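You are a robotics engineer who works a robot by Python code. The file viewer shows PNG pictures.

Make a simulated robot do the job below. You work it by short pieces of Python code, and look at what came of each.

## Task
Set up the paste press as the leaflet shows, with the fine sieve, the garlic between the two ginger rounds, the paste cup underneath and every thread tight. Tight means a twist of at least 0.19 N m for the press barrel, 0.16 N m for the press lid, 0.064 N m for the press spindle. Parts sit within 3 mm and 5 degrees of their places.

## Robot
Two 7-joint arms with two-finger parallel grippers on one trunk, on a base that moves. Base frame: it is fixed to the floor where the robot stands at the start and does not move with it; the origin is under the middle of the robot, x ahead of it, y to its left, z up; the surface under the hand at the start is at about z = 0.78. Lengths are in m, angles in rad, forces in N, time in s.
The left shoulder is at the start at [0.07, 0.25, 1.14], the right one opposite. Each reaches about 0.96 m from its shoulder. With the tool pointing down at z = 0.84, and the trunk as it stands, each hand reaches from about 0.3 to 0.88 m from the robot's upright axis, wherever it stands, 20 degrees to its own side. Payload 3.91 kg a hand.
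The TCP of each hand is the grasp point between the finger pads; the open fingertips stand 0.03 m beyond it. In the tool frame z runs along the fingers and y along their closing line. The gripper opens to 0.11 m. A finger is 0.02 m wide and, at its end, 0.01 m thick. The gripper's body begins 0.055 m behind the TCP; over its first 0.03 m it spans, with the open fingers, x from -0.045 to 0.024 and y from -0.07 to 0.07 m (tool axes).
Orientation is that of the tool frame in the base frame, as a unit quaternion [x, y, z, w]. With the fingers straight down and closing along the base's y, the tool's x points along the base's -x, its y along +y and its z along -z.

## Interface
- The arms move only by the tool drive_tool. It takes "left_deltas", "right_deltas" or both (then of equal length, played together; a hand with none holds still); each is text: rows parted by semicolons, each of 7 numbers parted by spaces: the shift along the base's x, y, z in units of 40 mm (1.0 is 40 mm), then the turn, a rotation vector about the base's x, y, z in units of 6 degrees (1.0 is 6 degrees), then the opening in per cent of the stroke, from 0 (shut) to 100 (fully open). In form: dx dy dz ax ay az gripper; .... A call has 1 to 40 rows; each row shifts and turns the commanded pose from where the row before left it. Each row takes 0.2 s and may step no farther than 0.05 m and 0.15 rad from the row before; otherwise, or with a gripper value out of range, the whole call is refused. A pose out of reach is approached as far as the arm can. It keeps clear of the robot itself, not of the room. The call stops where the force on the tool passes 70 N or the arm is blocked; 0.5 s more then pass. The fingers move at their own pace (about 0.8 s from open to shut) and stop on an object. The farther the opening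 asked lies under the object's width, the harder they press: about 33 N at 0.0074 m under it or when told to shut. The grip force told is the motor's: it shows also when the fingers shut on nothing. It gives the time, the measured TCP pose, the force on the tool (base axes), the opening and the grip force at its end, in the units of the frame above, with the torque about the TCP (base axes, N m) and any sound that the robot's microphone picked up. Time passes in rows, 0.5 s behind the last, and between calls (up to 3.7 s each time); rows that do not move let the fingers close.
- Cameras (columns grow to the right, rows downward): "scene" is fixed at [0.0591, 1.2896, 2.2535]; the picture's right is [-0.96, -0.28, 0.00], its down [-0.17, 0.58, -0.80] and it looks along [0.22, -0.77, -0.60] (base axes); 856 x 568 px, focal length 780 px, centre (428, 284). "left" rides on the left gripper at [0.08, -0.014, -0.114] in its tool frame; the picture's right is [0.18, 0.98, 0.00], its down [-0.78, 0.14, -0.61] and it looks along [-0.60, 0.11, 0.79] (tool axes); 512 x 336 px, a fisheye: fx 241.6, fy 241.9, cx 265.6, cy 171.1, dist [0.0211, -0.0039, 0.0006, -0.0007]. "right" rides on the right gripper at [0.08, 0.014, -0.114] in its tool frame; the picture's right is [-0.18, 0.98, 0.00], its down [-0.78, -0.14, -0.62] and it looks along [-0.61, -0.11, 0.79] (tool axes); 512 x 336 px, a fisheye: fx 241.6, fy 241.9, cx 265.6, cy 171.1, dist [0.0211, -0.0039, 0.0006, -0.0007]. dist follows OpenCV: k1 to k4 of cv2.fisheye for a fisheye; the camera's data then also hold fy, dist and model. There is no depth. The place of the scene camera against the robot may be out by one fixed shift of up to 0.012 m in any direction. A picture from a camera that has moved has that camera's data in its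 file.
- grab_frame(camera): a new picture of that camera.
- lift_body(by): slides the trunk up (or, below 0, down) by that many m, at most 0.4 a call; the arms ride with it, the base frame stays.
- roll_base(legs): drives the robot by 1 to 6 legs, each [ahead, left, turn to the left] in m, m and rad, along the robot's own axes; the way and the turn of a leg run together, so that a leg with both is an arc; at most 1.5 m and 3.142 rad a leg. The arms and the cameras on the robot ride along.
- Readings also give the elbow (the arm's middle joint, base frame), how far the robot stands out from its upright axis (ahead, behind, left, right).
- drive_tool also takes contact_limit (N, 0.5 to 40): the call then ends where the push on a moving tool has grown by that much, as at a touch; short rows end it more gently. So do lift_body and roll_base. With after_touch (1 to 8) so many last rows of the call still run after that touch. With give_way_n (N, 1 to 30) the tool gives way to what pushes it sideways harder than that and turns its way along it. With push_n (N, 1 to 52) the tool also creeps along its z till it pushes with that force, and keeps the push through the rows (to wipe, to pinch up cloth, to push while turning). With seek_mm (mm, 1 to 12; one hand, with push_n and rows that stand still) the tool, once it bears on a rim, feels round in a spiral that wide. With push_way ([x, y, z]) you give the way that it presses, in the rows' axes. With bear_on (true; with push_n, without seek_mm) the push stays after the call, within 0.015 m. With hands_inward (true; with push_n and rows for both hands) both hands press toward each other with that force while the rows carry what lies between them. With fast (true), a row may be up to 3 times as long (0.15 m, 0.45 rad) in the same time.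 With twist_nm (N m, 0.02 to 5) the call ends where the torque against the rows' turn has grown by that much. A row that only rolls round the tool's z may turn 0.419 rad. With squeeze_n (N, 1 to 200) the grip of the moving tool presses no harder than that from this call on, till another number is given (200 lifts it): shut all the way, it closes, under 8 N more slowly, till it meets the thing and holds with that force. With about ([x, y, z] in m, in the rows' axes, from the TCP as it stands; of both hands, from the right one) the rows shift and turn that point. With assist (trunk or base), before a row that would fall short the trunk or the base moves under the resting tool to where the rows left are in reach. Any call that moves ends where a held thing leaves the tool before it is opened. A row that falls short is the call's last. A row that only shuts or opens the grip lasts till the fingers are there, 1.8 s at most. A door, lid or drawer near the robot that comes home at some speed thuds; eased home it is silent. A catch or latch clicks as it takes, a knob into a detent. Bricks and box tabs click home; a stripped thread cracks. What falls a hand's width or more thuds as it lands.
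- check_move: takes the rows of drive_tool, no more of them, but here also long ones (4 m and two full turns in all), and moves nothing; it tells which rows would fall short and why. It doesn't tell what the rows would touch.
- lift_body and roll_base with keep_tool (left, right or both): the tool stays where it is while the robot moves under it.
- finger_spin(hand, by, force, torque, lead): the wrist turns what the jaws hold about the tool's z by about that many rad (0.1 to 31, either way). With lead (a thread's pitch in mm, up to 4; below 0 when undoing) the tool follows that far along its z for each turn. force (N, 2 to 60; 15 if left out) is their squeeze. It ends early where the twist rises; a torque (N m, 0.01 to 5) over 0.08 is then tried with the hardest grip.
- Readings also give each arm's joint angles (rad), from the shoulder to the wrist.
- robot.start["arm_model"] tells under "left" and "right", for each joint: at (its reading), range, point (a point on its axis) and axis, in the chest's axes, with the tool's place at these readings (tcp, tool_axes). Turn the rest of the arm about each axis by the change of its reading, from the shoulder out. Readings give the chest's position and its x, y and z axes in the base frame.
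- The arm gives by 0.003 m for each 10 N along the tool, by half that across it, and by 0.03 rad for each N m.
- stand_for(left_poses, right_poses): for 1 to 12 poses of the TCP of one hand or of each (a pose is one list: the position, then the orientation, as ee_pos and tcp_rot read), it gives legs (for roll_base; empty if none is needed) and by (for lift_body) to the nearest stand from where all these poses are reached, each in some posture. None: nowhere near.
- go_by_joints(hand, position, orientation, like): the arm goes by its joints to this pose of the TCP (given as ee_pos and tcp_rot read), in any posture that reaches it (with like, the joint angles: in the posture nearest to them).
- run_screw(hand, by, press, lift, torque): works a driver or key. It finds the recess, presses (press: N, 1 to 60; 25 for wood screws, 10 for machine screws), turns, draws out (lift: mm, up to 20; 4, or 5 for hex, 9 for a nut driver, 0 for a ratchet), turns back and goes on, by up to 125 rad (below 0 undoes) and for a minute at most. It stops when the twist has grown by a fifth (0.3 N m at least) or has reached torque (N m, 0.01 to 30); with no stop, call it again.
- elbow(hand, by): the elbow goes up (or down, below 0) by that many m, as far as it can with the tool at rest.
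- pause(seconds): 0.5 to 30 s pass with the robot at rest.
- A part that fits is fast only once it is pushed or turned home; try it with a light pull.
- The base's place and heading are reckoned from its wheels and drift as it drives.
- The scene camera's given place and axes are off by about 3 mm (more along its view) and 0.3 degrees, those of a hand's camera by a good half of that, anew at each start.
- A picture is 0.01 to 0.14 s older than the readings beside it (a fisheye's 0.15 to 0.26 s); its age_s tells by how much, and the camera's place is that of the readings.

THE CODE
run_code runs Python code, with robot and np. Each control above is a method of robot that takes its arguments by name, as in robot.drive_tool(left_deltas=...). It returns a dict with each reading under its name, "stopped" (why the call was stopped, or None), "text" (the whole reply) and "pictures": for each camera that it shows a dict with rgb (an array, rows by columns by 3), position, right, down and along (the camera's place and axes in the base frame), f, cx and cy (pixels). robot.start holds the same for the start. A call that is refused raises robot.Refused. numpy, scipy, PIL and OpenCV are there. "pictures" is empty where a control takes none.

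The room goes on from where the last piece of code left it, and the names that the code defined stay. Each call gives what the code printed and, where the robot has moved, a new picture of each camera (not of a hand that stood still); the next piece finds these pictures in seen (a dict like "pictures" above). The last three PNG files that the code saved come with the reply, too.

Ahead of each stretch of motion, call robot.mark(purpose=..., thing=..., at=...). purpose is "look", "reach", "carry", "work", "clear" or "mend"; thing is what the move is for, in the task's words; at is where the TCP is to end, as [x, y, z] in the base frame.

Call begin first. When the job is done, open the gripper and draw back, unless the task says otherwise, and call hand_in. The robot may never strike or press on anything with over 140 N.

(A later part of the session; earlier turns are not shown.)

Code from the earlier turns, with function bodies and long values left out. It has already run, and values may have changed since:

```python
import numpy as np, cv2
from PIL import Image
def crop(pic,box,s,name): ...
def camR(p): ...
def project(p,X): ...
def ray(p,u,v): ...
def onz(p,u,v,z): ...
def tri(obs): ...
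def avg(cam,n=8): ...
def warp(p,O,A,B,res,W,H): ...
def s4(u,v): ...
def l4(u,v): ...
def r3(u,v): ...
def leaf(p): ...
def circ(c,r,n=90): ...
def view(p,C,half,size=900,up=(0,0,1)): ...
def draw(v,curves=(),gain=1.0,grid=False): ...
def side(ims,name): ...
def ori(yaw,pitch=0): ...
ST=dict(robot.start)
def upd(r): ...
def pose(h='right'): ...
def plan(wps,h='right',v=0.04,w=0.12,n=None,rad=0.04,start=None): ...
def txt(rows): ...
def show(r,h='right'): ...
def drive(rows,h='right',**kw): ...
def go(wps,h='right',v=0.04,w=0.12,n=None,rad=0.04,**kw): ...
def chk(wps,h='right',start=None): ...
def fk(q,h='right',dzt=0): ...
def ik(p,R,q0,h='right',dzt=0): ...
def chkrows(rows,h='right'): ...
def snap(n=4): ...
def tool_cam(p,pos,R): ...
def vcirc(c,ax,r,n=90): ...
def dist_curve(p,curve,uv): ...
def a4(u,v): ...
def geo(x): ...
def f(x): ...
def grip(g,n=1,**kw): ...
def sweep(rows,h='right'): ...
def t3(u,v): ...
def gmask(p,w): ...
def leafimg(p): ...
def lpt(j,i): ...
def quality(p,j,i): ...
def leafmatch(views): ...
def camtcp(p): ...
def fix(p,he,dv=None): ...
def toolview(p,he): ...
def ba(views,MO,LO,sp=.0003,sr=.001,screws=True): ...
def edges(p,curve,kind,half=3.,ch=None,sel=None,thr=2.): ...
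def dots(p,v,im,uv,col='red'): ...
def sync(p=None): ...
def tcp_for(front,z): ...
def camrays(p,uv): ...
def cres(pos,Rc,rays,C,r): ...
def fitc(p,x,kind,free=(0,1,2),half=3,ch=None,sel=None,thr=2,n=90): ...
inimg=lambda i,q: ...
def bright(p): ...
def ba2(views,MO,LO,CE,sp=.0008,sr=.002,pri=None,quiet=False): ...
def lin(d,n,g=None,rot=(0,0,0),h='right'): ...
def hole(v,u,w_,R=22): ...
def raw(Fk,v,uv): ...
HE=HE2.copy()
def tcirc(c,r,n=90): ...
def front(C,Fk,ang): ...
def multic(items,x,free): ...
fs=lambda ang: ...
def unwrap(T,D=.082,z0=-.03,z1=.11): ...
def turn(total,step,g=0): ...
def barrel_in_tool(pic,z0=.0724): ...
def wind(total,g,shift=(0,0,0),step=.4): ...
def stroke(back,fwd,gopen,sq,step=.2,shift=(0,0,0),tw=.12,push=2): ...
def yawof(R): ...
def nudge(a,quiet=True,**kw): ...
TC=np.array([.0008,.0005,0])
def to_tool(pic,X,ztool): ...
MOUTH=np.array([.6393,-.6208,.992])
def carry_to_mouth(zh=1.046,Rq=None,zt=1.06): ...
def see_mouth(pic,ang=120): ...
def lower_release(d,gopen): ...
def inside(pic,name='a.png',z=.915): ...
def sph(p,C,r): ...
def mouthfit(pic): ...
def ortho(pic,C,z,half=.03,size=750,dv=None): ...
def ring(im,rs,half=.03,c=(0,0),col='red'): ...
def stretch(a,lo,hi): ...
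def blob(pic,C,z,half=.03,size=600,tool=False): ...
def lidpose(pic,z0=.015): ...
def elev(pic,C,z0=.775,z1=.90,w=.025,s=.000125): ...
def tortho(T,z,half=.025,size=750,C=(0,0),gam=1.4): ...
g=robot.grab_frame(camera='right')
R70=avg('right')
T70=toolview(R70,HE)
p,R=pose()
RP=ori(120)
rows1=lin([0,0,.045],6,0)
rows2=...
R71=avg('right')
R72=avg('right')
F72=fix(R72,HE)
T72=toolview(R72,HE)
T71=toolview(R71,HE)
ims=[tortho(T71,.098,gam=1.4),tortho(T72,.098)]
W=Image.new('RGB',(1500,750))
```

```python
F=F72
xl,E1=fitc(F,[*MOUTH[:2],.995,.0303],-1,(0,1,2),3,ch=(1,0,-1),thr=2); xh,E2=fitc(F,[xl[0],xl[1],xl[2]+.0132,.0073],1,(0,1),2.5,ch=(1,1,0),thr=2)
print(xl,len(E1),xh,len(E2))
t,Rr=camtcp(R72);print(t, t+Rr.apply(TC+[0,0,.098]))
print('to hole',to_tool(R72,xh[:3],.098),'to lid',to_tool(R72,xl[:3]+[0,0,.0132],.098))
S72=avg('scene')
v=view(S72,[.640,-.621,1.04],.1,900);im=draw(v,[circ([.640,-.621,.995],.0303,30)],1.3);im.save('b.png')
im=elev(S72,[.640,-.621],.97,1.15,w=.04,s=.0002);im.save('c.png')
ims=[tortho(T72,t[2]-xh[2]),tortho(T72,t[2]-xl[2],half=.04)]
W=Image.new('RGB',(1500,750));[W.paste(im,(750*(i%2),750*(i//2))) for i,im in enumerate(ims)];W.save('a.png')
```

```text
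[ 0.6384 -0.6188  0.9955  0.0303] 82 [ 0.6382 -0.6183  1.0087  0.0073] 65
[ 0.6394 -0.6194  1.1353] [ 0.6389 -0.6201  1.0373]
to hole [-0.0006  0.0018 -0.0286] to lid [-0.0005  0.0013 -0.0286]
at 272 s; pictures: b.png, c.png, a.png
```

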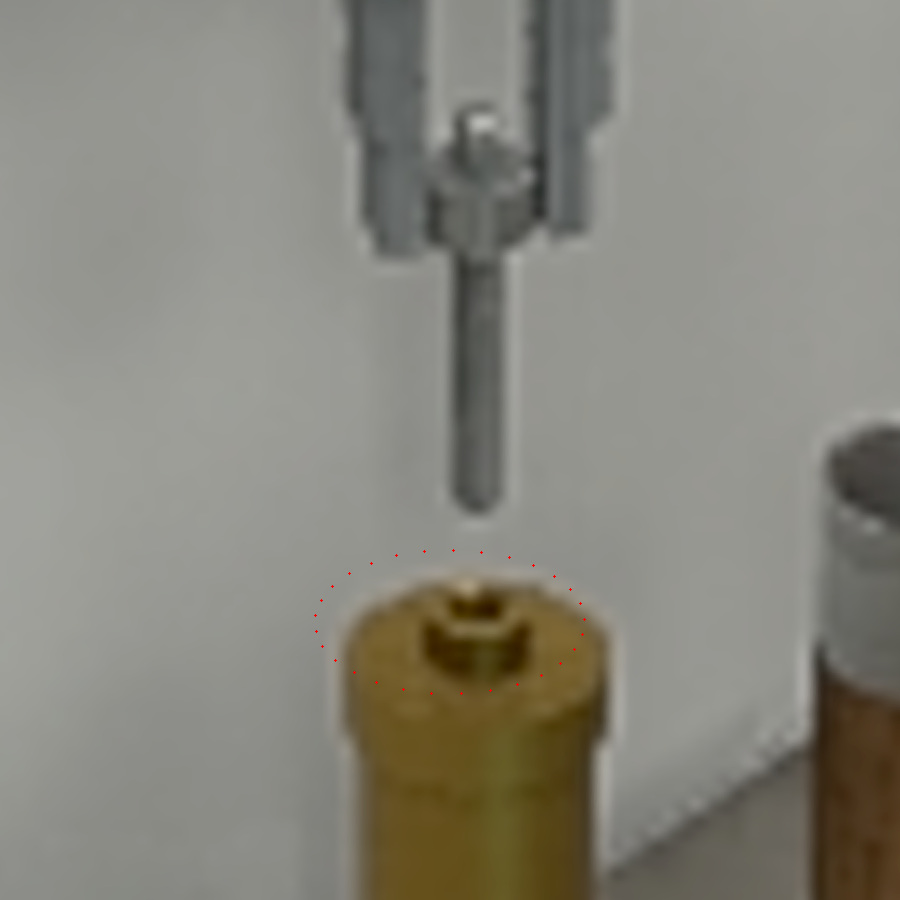

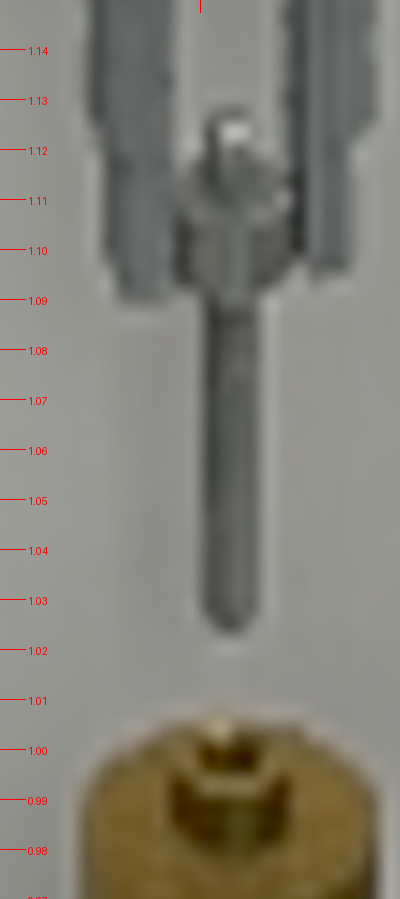

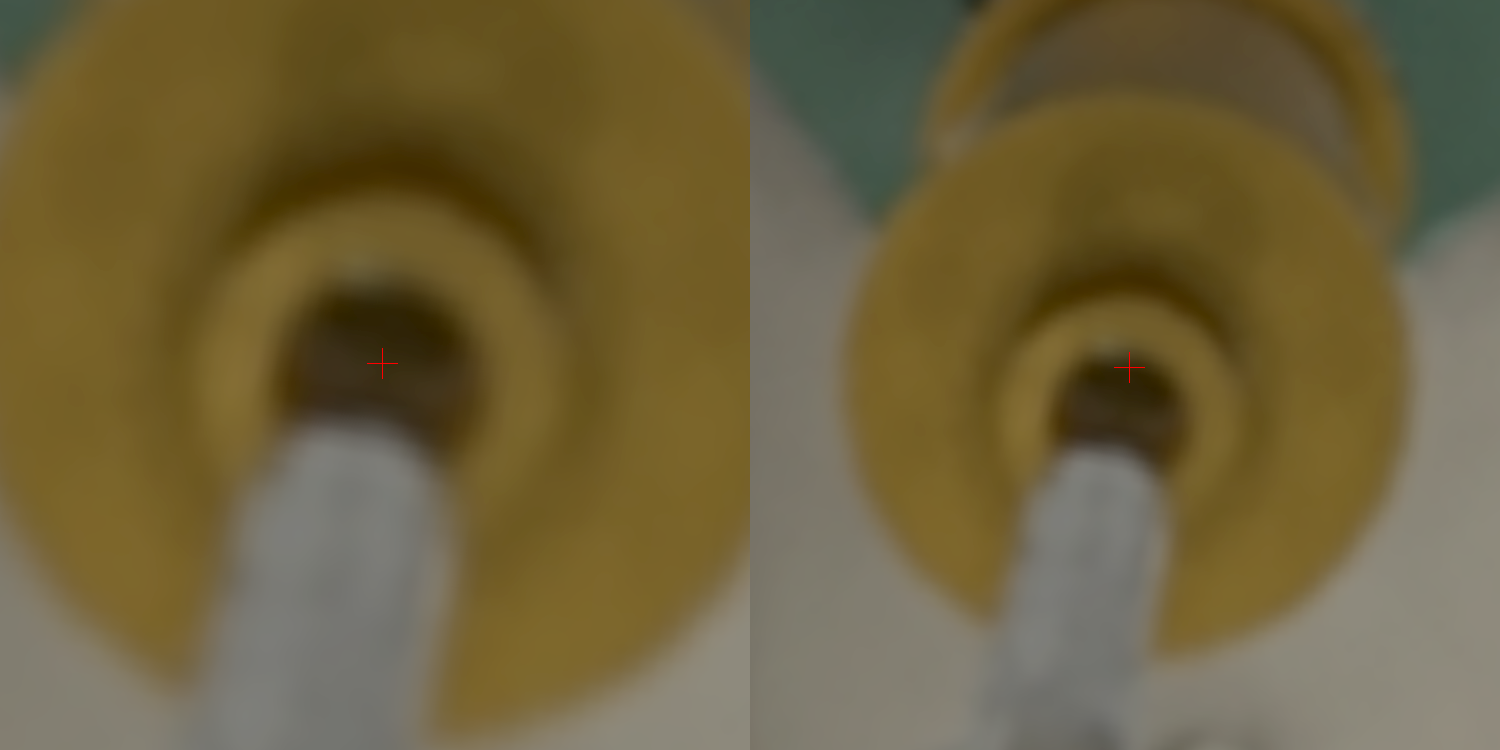

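```python
p,R=pose()
d=np.array([-.0005,.0015,-.0246])
r=drive(plan([(p+d,None,0)],v=.012),contact_limit=5)
R73=avg('right');F=F73=fix(R73,HE);T73=toolview(R73,HE)
xl,E1=fitc(F,[*xl[:2],.995,.0303],-1,(0,1,2),3,ch=(1,0,-1),thr=2)
print(xl,len(E1))
t,Rr=camtcp(R73);print(t, t+Rr.apply(TC+[0,0,.098]))
print('to lid',to_tool(R73,xl[:3]+[0,0,.0132],.098))
ims=[tortho(T73,.098),tortho(T73,t[2]-xl[2]-.0132)]
W=Image.new('RGB',(1500,750));[W.paste(im,(750*(i%2),750*(i//2))) for i,im in enumerate(ims)];W.save('a.png')
S73=avg('scene');elev(S73,[.640,-.621],.97,1.13,w=.04,s=.0002).save('c.png')
```

```text
t 273.1 stop: None | pos [ 0.6398 -0.618   1.1098] yaw 119.9 z [ 0.0013  0.0062 -1.    ] F [0.1, -1.2, -0.4] T [0.01, -0.01, 0.0] w 0.0263 gf 18.9 q [1.25, 1.072, -1.019, 1.119, 1.319, -1.735, -2.108]
  > right joints allow a turn about the tool's z of: [5.236, -0.873]
[ 0.6389 -0.6204  0.9928  0.0303] 80
[ 0.6383 -0.6179  1.1078] [ 0.6385 -0.6182  1.0098]
to lid [ 0.0005 -0.0022 -0.0037]
at 273 s; pictures: scene, right, a.png, c.png
```

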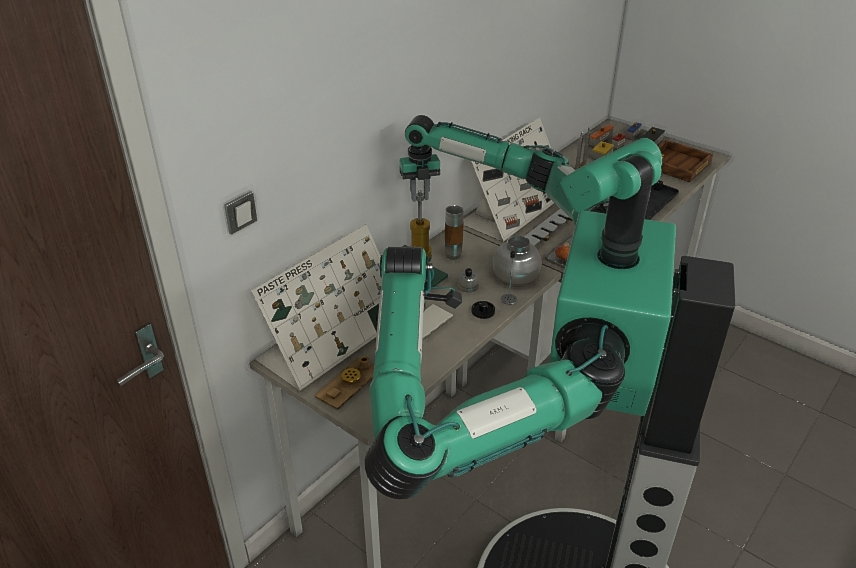

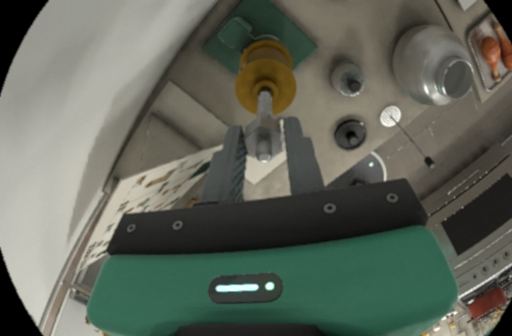

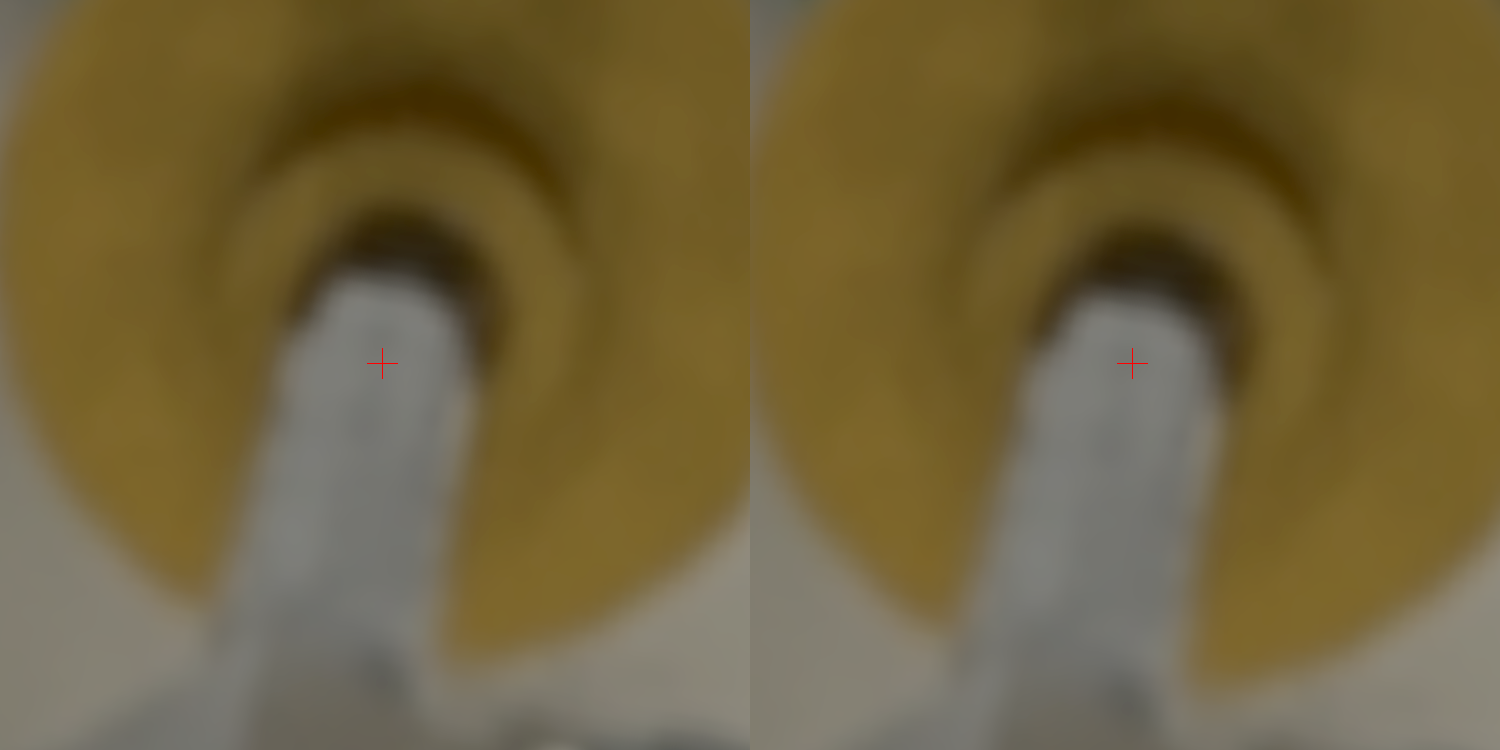

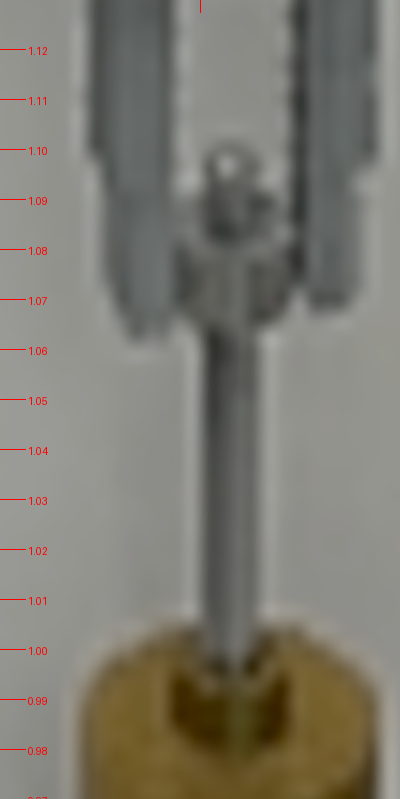

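```python
r=drive(lin([0.0001,-.0019,-.0015],2,0),contact_limit=5)
def spinlook(name='a.png'):
    global xl
    Rk=avg('right');F=fix(Rk,HE);T=toolview(Rk,HE)
    xl,E1=fitc(F,[*xl[:2],.994,.0303],-1,(0,1,2),3,ch=(1,0,-1),thr=2)
    t,Rr=camtcp(Rk)
    dd=to_tool(Rk,xl[:3]+[0,0,.0132],.098)
    print(xl,len(E1),'tcp',t,'to lid',dd,'tool',Rr.inv().apply(dd))
    ims=[tortho(T,.0129),tortho(T,t[2]-xl[2]-.0132)]
    W=Image.new('RGB',(1500,750));[W.paste(im,(750*(i%2),750*(i//2))) for i,im in enumerate(ims)];W.save(name)
    return Rk,dd
R74,dd=spinlook()
```

```text
t 274.0 stop: None | pos [ 0.64   -0.6206  1.1084] yaw 119.9 z [ 0.0013  0.0062 -1.    ] F [0.6, -0.6, -2.0] T [0.07, -0.04, 0.02] w 0.0263 gf 18.7 q [1.25, 1.07, -1.019, 1.112, 1.318, -1.733, -2.115]
  > right joints allow a turn about the tool's z of: [5.236, -0.873]
[ 0.6387 -0.6214  0.9935  0.0303] 81 tcp [ 0.6383 -0.6208  1.1068] to lid [ 0.0002 -0.0003 -0.002 ] tool [ 0.0004 -0.      0.002 ]
at 274 s; pictures: scene, a.png
```

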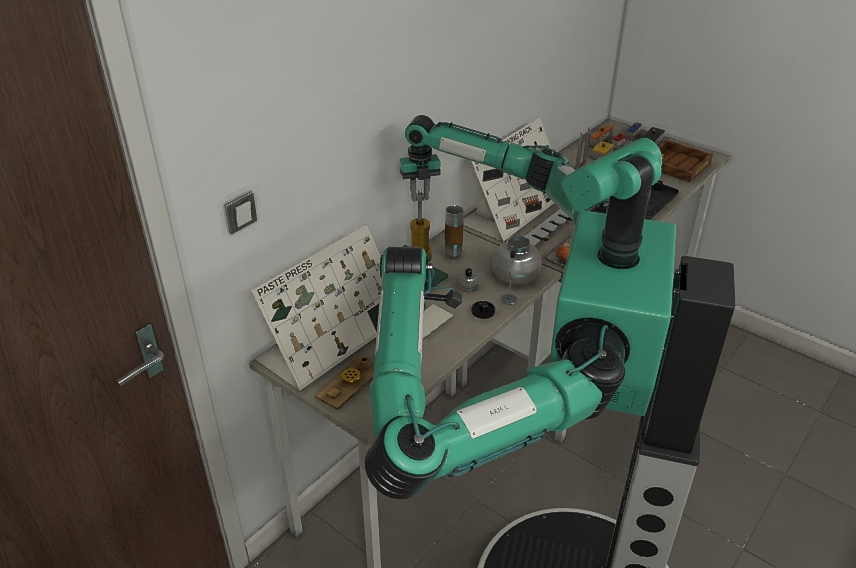

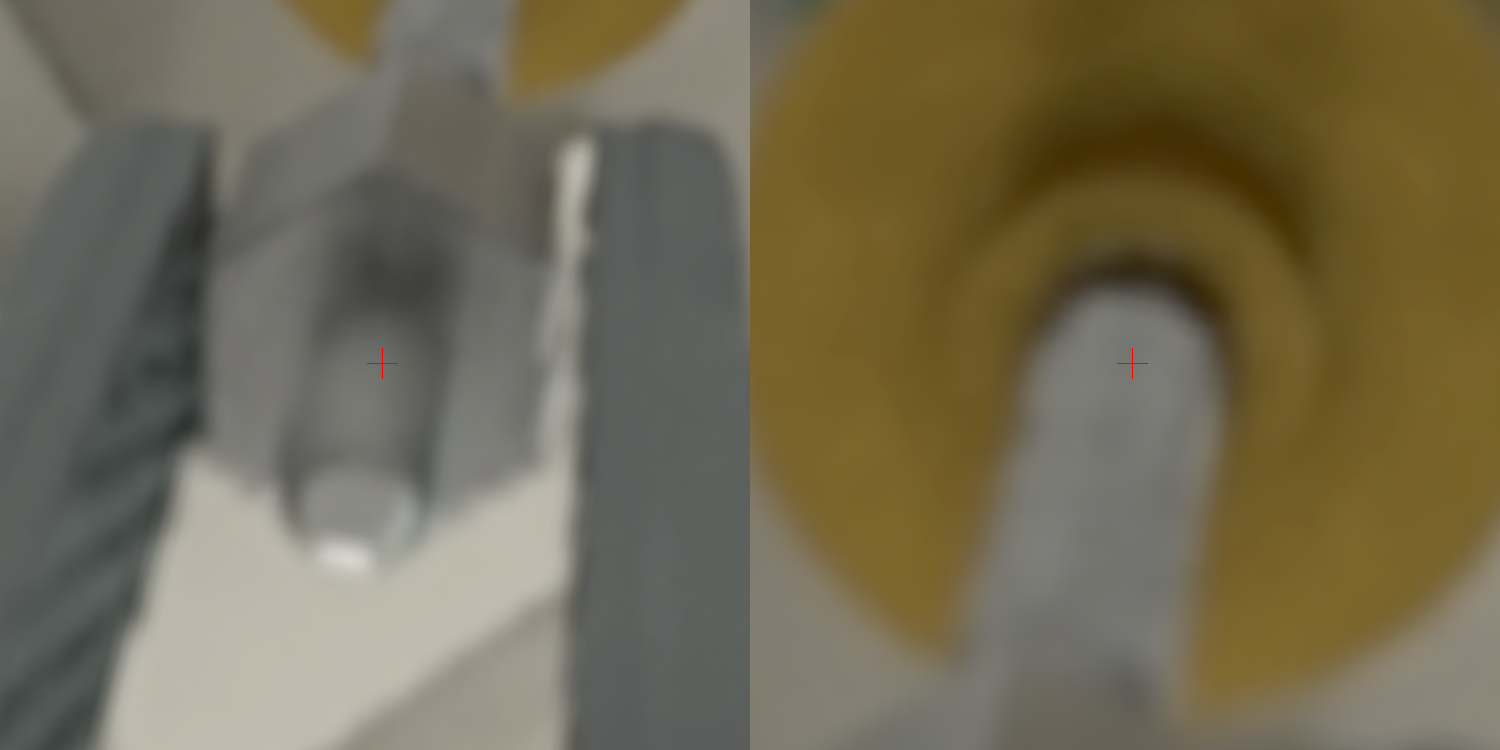

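```python
r=drive(lin([0.0001,-.0001,-.010],8,0),contact_limit=3)
R75,dd=spinlook()
```

```text
t 275.9 stop: stopped in row 7 (right hand): the force on the tool changed by as much as was asked; the commanded pose now lies on the row's line, as far along as the tool got | pos [ 0.6408 -0.6214  1.1024] yaw 119.9 z [ 0.0013  0.0062 -1.    ] F [0.1, 1.4, -2.2] T [0.02, 0.06, -0.02] w 0.0263 gf 19.1 q [1.239, 1.07, -1.019, 1.11, 1.318, -1.723, -2.117]
  > right joints allow a turn about the tool's z of: [5.236, -0.873]
  > stopped in row 7 (right hand): the force on the tool changed by as much as was asked; the commanded pose now lies on the row's line, as far along as the tool got
[ 0.6413 -0.6198  0.9946  0.0303] 81 tcp [ 0.641  -0.6192  1.1017] to lid [ 0.0003 -0.0002  0.0041] tool [ 0.0003 -0.0002 -0.0041]
at 276 s; pictures: scene, right, a.png
```

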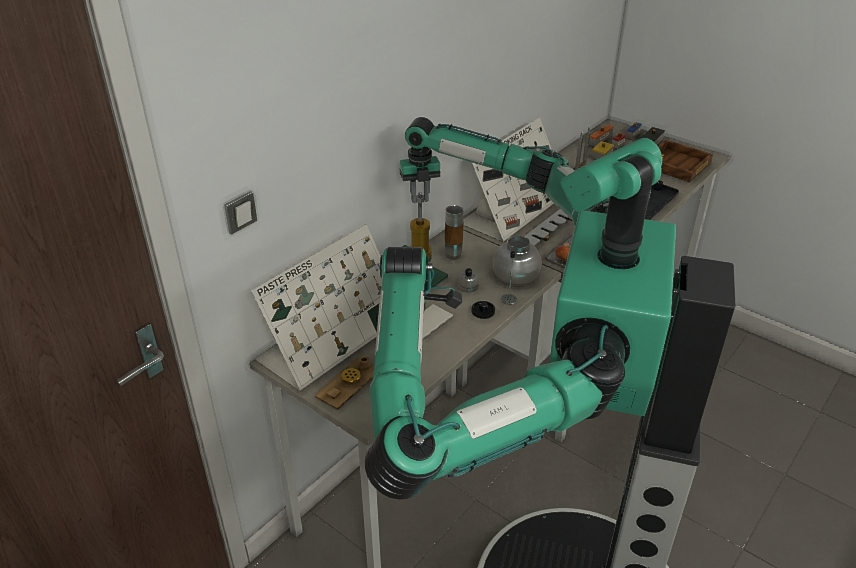

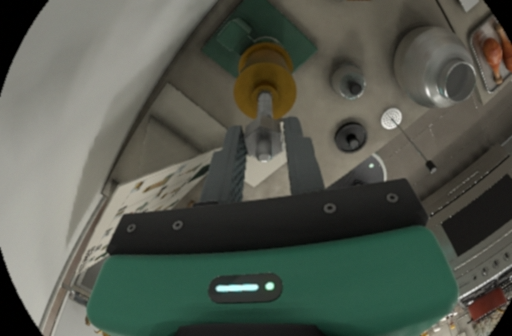

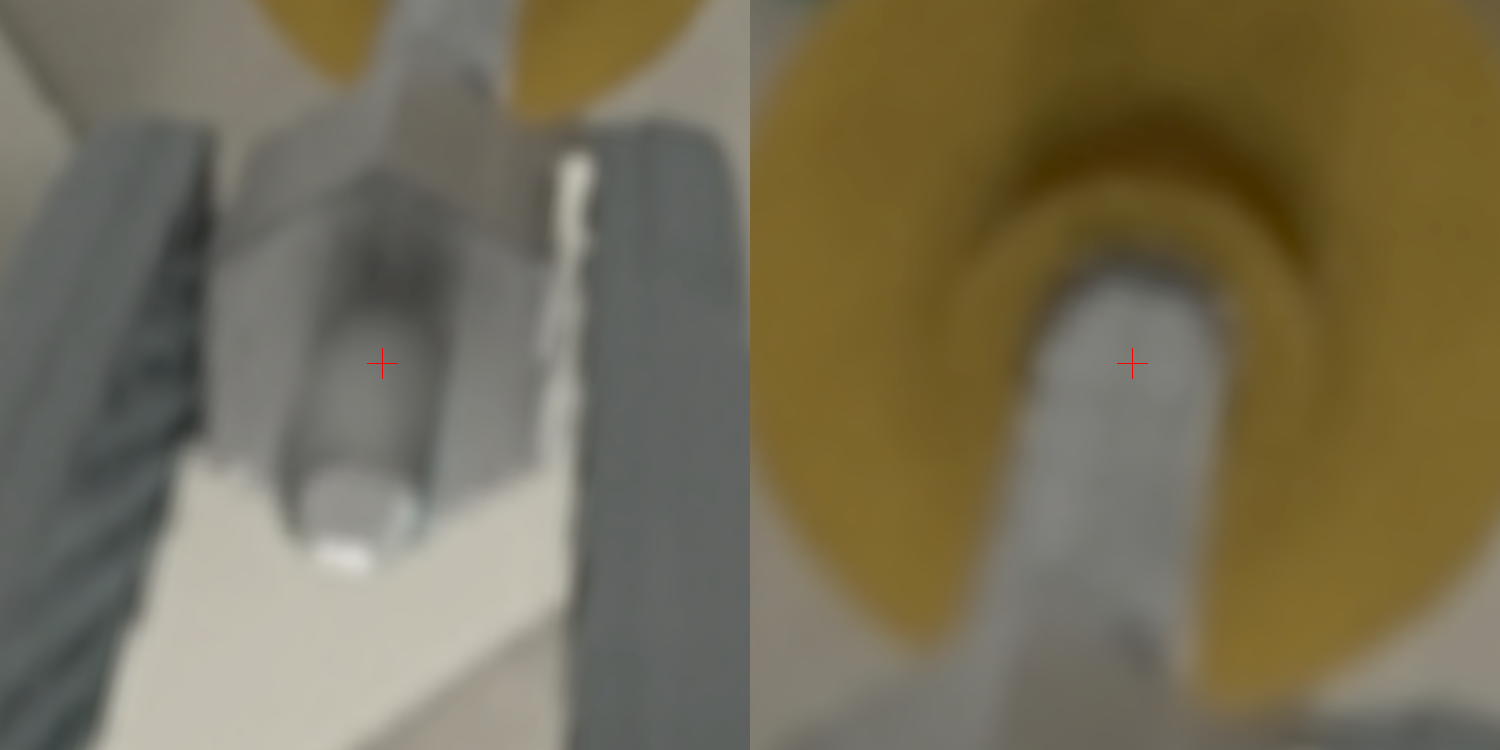

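```python
p,R=pose()
robot.mark(purpose='work',thing='press spindle',at=[float(p[0]),float(p[1]),1.09])
rows=np.r_[turn(.1,1),turn(4.6,.2),turn(.1,1)]
print(chkrows(rows))
r=drive(rows,push_n=2,twist_nm=.08)
R76,dd=spinlook()
```

```text
every row is in reach
None
t 281.3 stop: None | pos [ 0.6397 -0.6213  1.1001] yaw -155.2 z [-0.0063  0.0007 -1.    ] F [-0.1, -2.1, 1.1] T [-0.06, 0.07, 0.05] w 0.0263 gf 18.9 q [0.995, 0.922, -0.482, 1.105, 0.962, -1.915, 2.592]
  > right joints allow a turn about the tool's z of: [0.524, -5.585]
[ 0.6396 -0.6212  0.9938  0.0303] 77 tcp [ 0.6391 -0.6211  1.0988] to lid [0.0001 0.0002 0.0062] tool [ 0.0002 -0.0001 -0.0062]
at 281 s; pictures: scene, right, a.png
```

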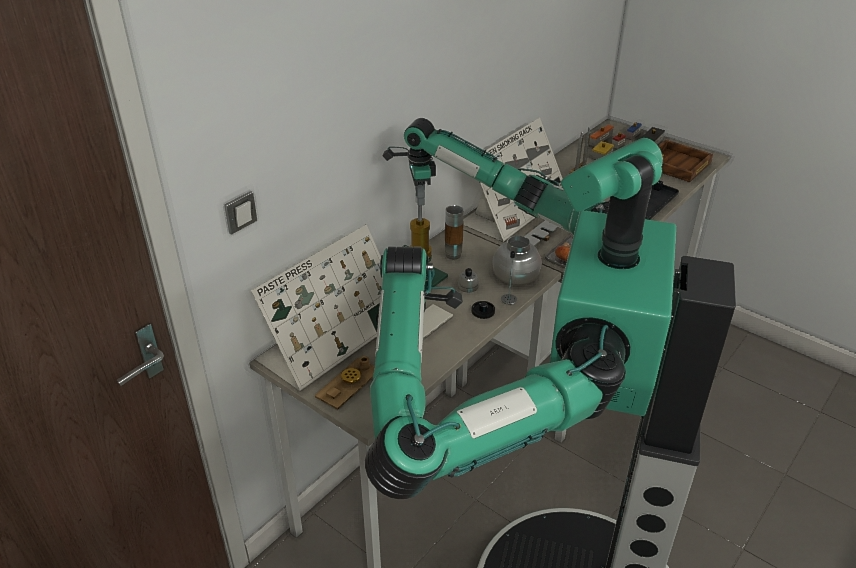

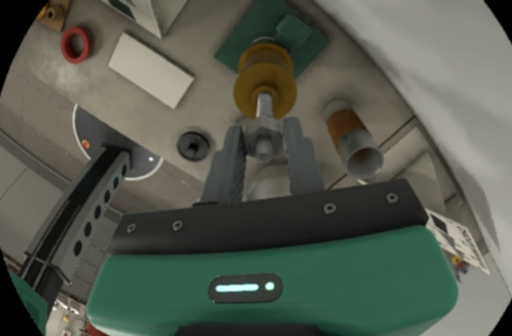

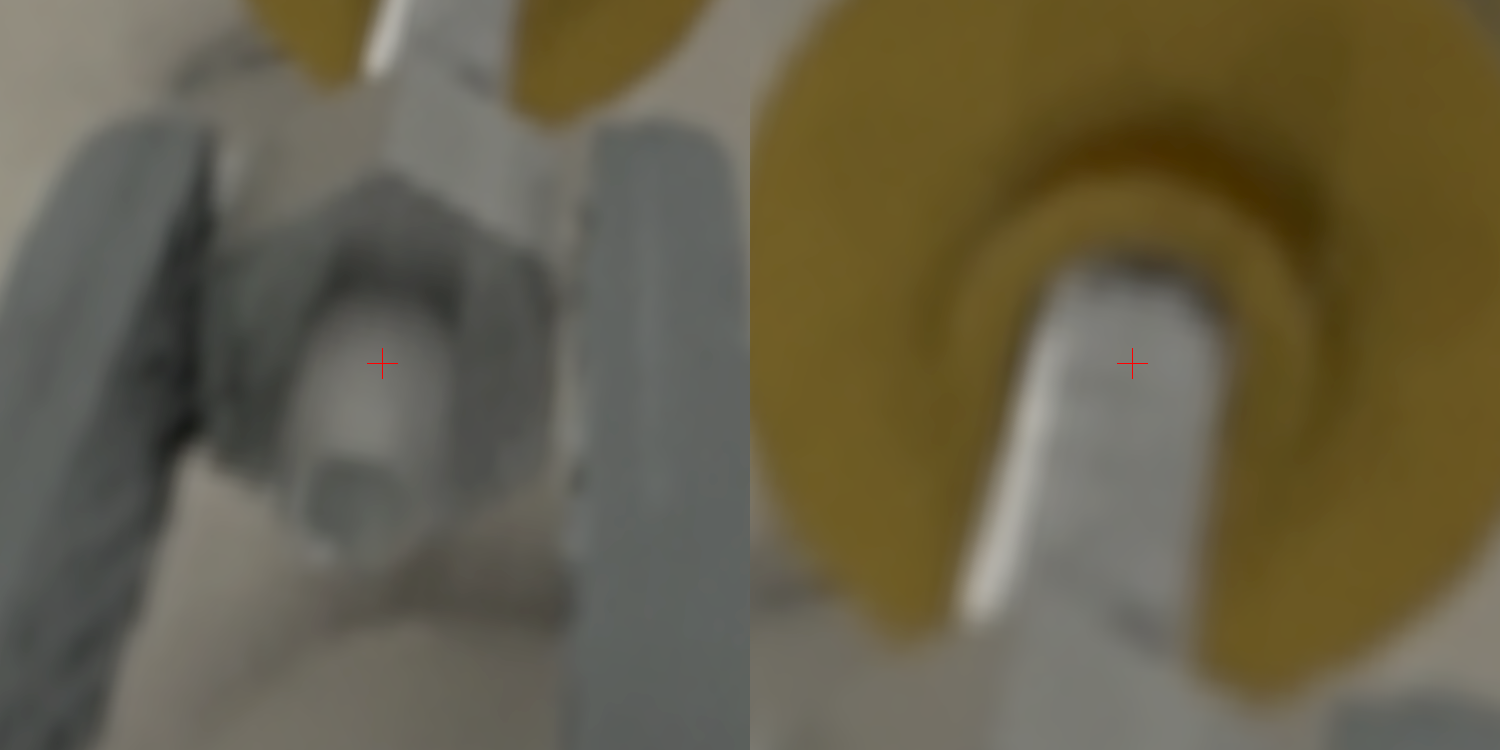

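```python
r=stroke(np.radians(240),np.radians(254),35,14,step=.2,tw=.08,push=2)
R77,dd=spinlook()
```

```text
t 284.6 stop: None | pos [ 0.639  -0.6204  1.0989] yaw 85.2 z [ 0.0032  0.0084 -1.    ] F [0.0, 0.3, -0.7] T [0.0, -0.02, 0.01] w 0.0381 gf 0.0 q [1.176, 1.049, -0.901, 1.114, 1.255, -1.759, -1.524]
  > right joints allow a turn about the tool's z of: [4.712, -1.396]
t 285.7 stop: None | pos [ 0.6399 -0.6197  1.0987] yaw 85.1 z [ 0.0044  0.0041 -1.    ] F [-0.9, -0.4, -0.4] T [-0.01, -0.01, 0.0] w 0.0265 gf 12.2 q [1.178, 1.045, -0.902, 1.11, 1.251, -1.761, -1.517]
  > right joints allow a turn about the tool's z of: [4.712, -1.396]
t 290.9 stop: None | pos [ 0.6396 -0.6222  1.0969] yaw -168.9 z [-0.0062  0.0014 -1.    ] F [-2.0, -2.2, 1.6] T [-0.02, 0.01, 0.0] w 0.0261 gf 12.3 q [0.951, 0.86, -0.333, 1.105, 0.834, -1.972, 2.787]
  > right joints allow a turn about the tool's z of: [0.175, -5.934]
[ 0.6395 -0.6215  0.9932  0.0303] 76 tcp [ 0.6384 -0.6213  1.0954] to lid [0.0007 0.0002 0.009 ] tool [ 0.0007 -0.0001 -0.009 ]
at 291 s; pictures: scene, right, a.png
```

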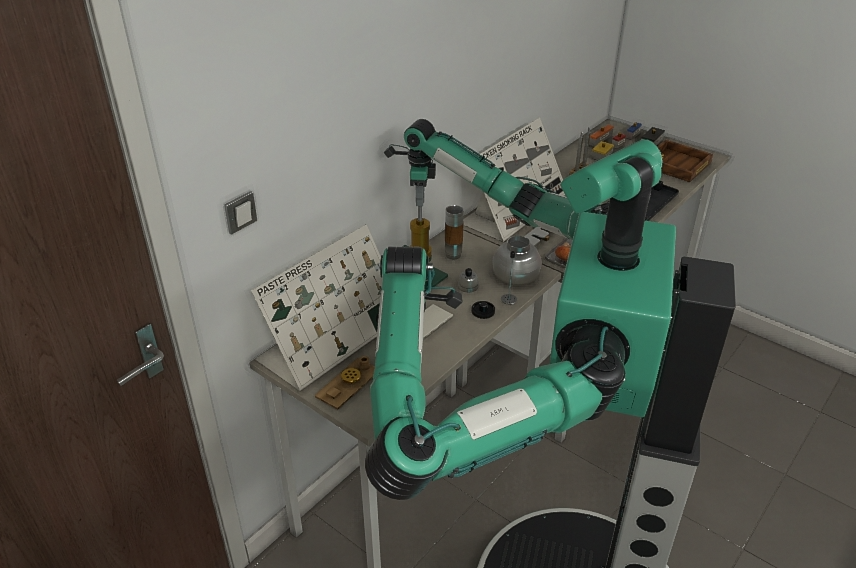

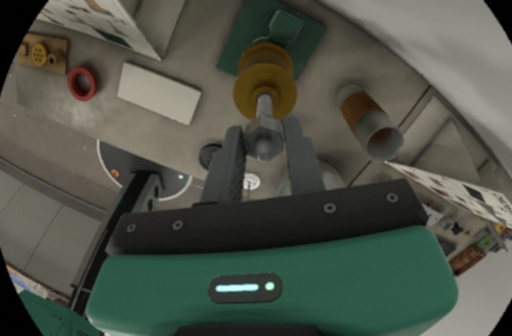

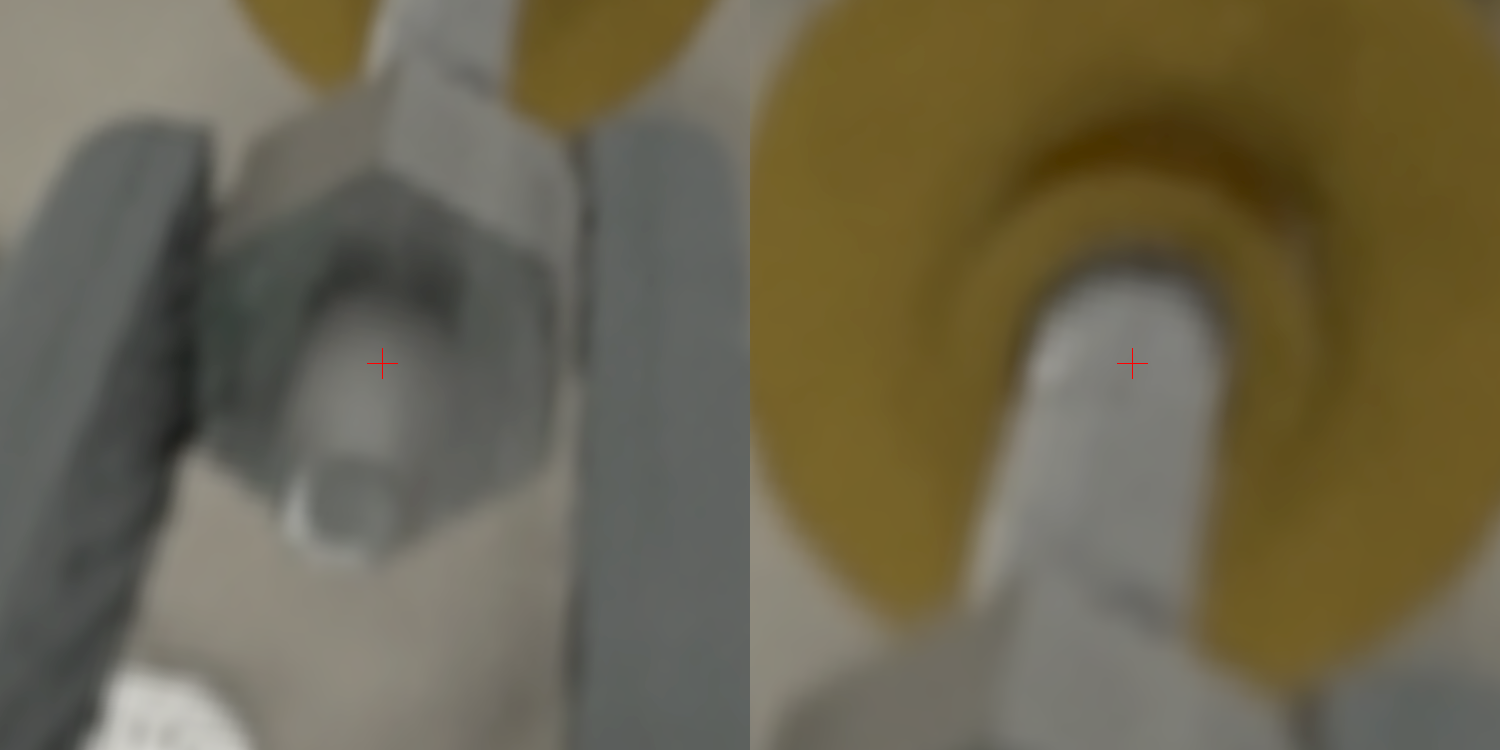

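```python
print(chkrows(np.r_[wind(-np.radians(300),35),turn(np.radians(295),.2)]))
r=stroke(np.radians(300),np.radians(295),35,14,step=.2,tw=.08,push=2)
R78,dd=spinlook()
```

```text
Traceback (most recent call last):
  File "code116", line 1, in <module>
    print(chkrows(np.r_[wind(-np.radians(300),35),turn(np.radians(295),.2)]))
          ~~~~~~~^^^^^^^^^^^^^^^^^^^^^^^^^^^^^^^^^^^^^^^^^^^^^^^^^^^^^^^^^^^
  File "code7", line 2, in chkrows
    def chkrows(rows,h='right'): print(robot.check_move(**{h+'_deltas':txt(rows)})['text'])
                                       ~~~~~~~~~~~~~~~~^^^^^^^^^^^^^^^^^^^^^^^^^^^
Refused: the rows must be a list of 1 to 40 entries
at 291 s; pictures: none, as the robot has not moved
```

```python
chkrows(np.r_[wind(-np.radians(300),35),turn(np.radians(295),.4)])
r=stroke(np.radians(300),np.radians(295),35,14,step=.2,tw=.08,push=2)
R78,dd=spinlook()
```

```text
every row is in reach
t 294.8 stop: None | pos [ 0.6402 -0.6208  1.0954] yaw 131.2 z [-0.0046  0.0043 -1.    ] F [0.8, 0.5, -0.3] T [-0.02, 0.01, 0.0] w 0.0383 gf 0.1 q [1.164, 1.042, -0.892, 1.108, 1.244, -1.763, -2.325]
  > right joints allow a turn about the tool's z of: [5.411, -0.698]
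t 295.7 stop: None | pos [ 0.6394 -0.62    1.0944] yaw 131.3 z [-0.003   0.0079 -1.    ] F [-1.6, 1.1, -0.4] T [0.03, -0.03, 0.01] w 0.0266 gf 11.2 q [1.164, 1.042, -0.888, 1.103, 1.246, -1.761, -2.33]
  > right joints allow a turn about the tool's z of: [5.411, -0.698]
t 301.5 stop: None | pos [ 0.6397 -0.6208  1.093 ] yaw -164.0 z [-0.0042  0.0014 -1.    ] F [1.3, -2.5, 2.4] T [-0.06, -0.02, 0.04] w 0.0266 gf 12.1 q [0.916, 0.798, -0.204, 1.107, 0.705, -2.011, 2.646]
  > right joints allow a turn about the tool's z of: [0.349, -5.76]
[ 0.6399 -0.6208  0.9943  0.0303] 75 tcp [ 0.6394 -0.6205  1.0931] to lid [ 0.0001 -0.      0.0124] tool [ 0.      0.     -0.0124]
at 302 s; pictures: scene, right, a.png
```

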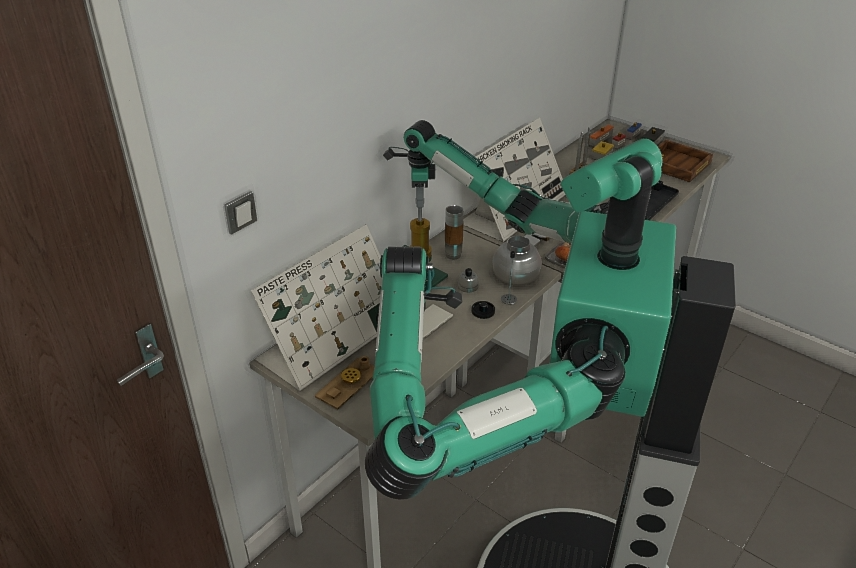

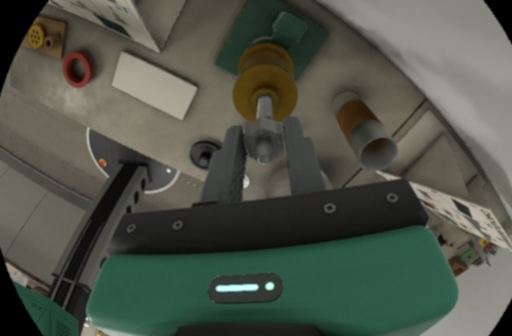

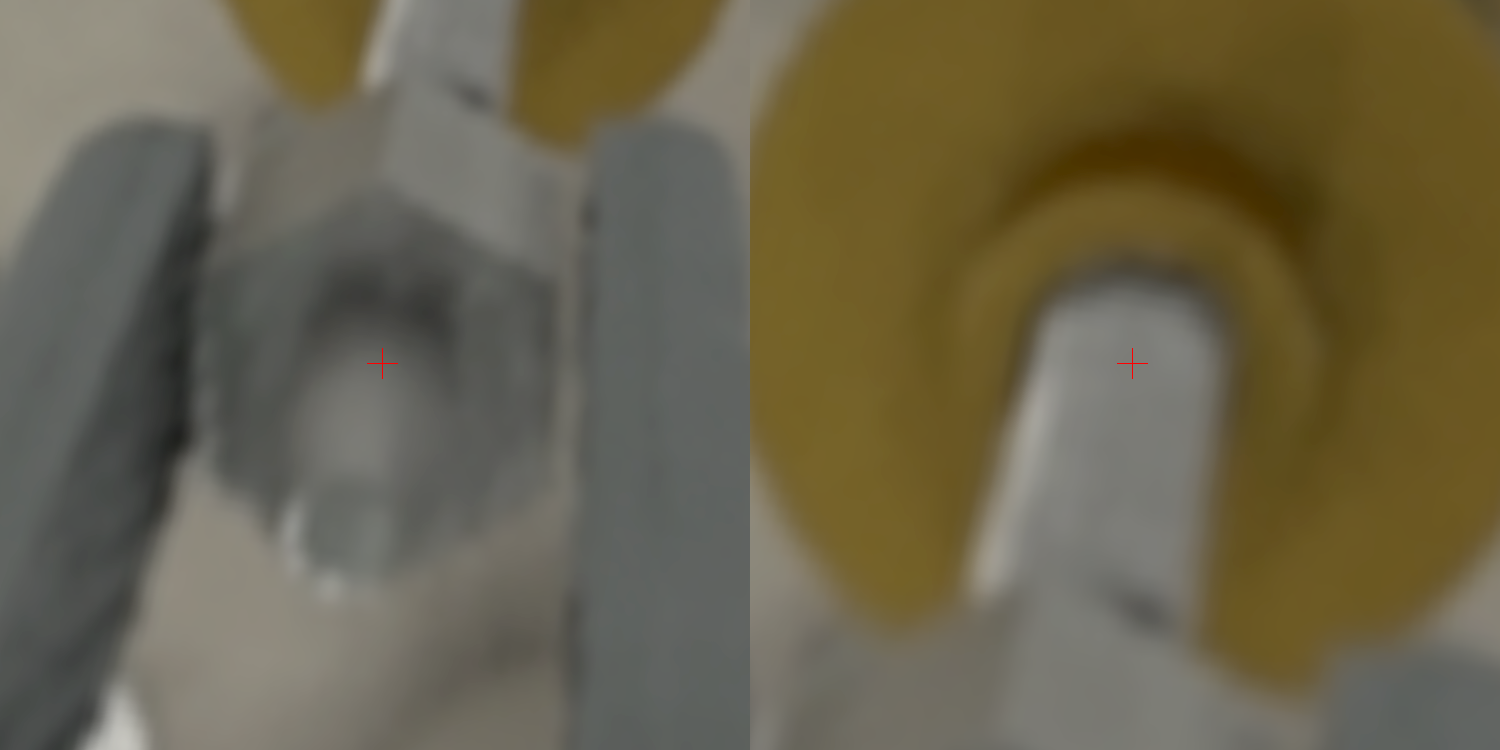

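```python
print(ST['right_elbow'])
r=stroke(np.radians(300),np.radians(292),35,12,step=.15,shift=(0,0,.0012),tw=.07,push=2)
print(ST['right_elbow'])
R79,dd=spinlook()
```

```text
[0.3054, -0.5309, 1.1411]
t 305.1 stop: None | pos [ 0.64   -0.6192  1.0934] yaw 136.3 z [ 0.0004  0.0063 -1.    ] F [-0.1, 0.4, -0.4] T [-0.01, 0.0, 0.01] w 0.0386 gf 0.1 q [1.14, 1.035, -0.843, 1.11, 1.218, -1.777, -2.421]
  > right joints allow a turn about the tool's z of: [5.585, -0.524]
t 306.8 stop: None | pos [ 0.6398 -0.6196  1.0932] yaw 136.3 z [-0.0022  0.0052 -1.    ] F [0.7, -0.3, -0.5] T [0.0, -0.01, 0.0] w 0.0266 gf 9.9 q [1.14, 1.033, -0.841, 1.108, 1.218, -1.778, -2.421]
  > right joints allow a turn about the tool's z of: [5.585, -0.524]
t 314.2 stop: None | pos [ 0.6392 -0.6207  1.0916] yaw -156.0 z [-0.0059 -0.0012 -1.    ] F [1.4, -3.2, 2.0] T [-0.01, -0.03, 0.04] w 0.0266 gf 9.8 q [0.909, 0.766, -0.145, 1.108, 0.637, -2.035, 2.475]
  > right joints allow a turn about the tool's z of: [0.524, -5.585]
[0.3102, -0.5251, 1.1317]
[ 0.6389 -0.6208  0.9929  0.0303] 74 tcp [ 0.6387 -0.6205  1.0901] to lid [0.0001 0.0002 0.014 ] tool [ 0.0001 -0.0001 -0.014 ]
at 314 s; pictures: scene, right, a.png
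```

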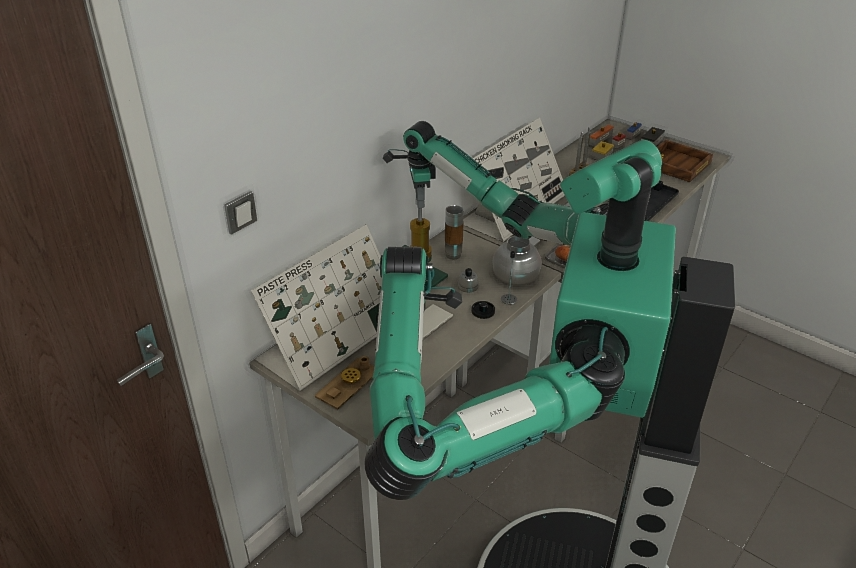

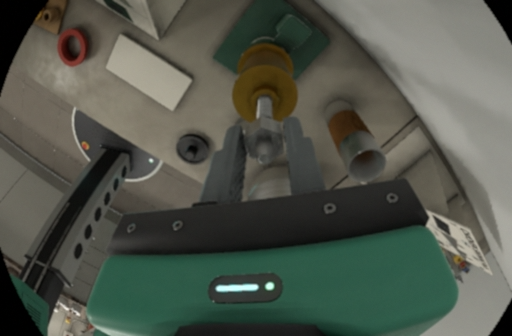

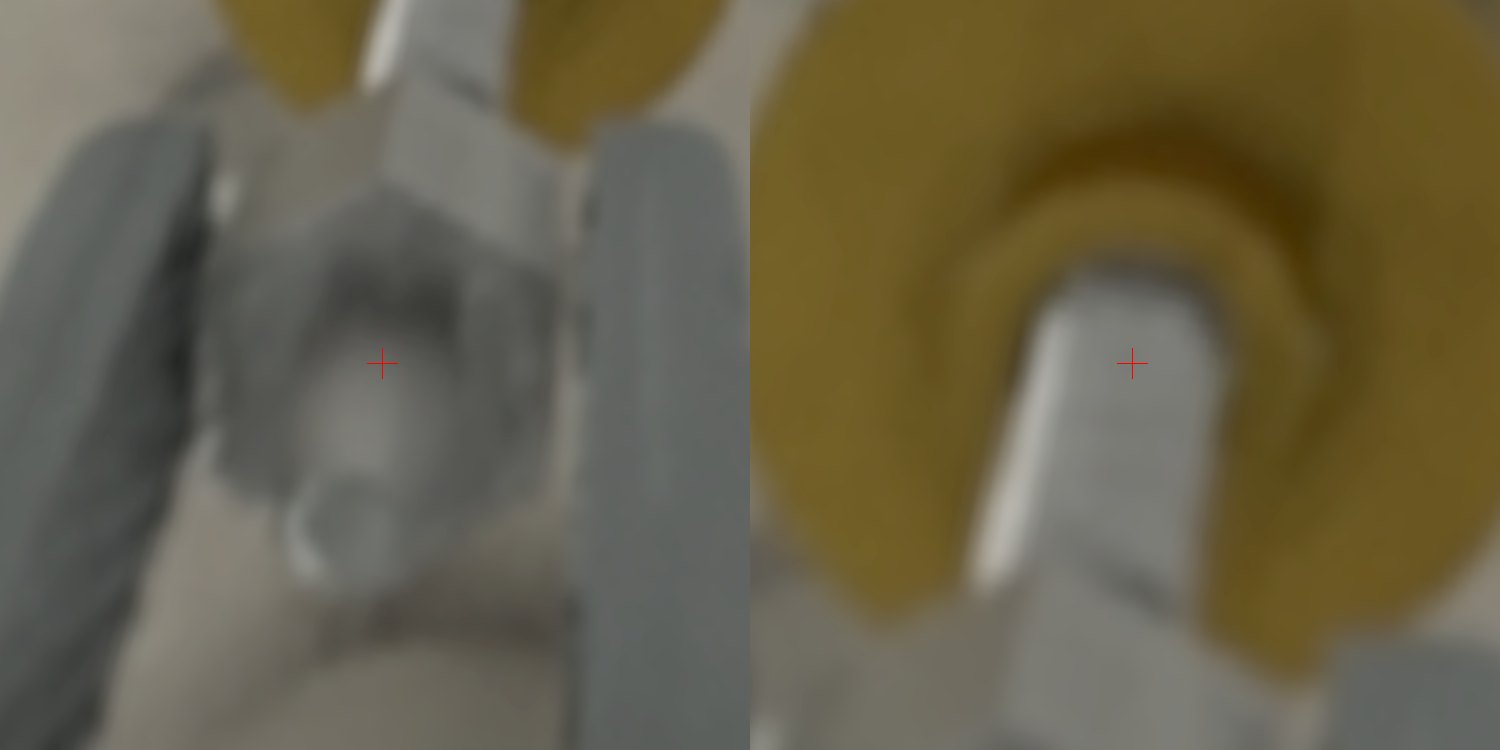

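```python
r=stroke(np.radians(240),np.radians(240),35,12,step=.17,shift=(0,0,.001),tw=.07,push=2)
print(ST['right_elbow'])
R80,dd=spinlook()
```

```text
t 317.8 stop: None | pos [ 0.6401 -0.6199  1.0921] yaw 84.5 z [ 0.0015  0.0013 -1.    ] F [-0.8, -0.5, 0.5] T [0.01, 0.01, 0.02] w 0.0384 gf 0.0 q [1.121, 1.026, -0.806, 1.114, 1.192, -1.787, -1.517]
  > right joints allow a turn about the tool's z of: [4.712, -1.396]
t 319.2 stop: None | pos [ 0.6404 -0.6197  1.0921] yaw 84.2 z [ 0.0045  0.004  -1.    ] F [1.0, 1.0, 0.9] T [-0.05, -0.06, -0.05] w 0.0264 gf 9.2 q [1.119, 1.026, -0.803, 1.112, 1.196, -1.785, -1.513]
  > right joints allow a turn about the tool's z of: [4.712, -1.396]
t 324.8 stop: None | pos [ 0.64   -0.6211  1.089 ] yaw -155.9 z [-0.0039 -0.0008 -1.    ] F [1.5, -1.8, 1.2] T [0.0, -0.09, -0.01] w 0.0264 gf 9.8 q [0.92, 0.806, -0.216, 1.11, 0.721, -2.007, 2.512]
  > right joints allow a turn about the tool's z of: [0.524, -5.585]
[0.3076, -0.5356, 1.1432]
[ 0.6396 -0.6213  0.9934  0.0303] 70 tcp [ 0.6389 -0.6213  1.0888] to lid [0.0001 0.0001 0.0157] tool [ 0.0001 -0.0001 -0.0157]
at 325 s; pictures: scene, a.png
```

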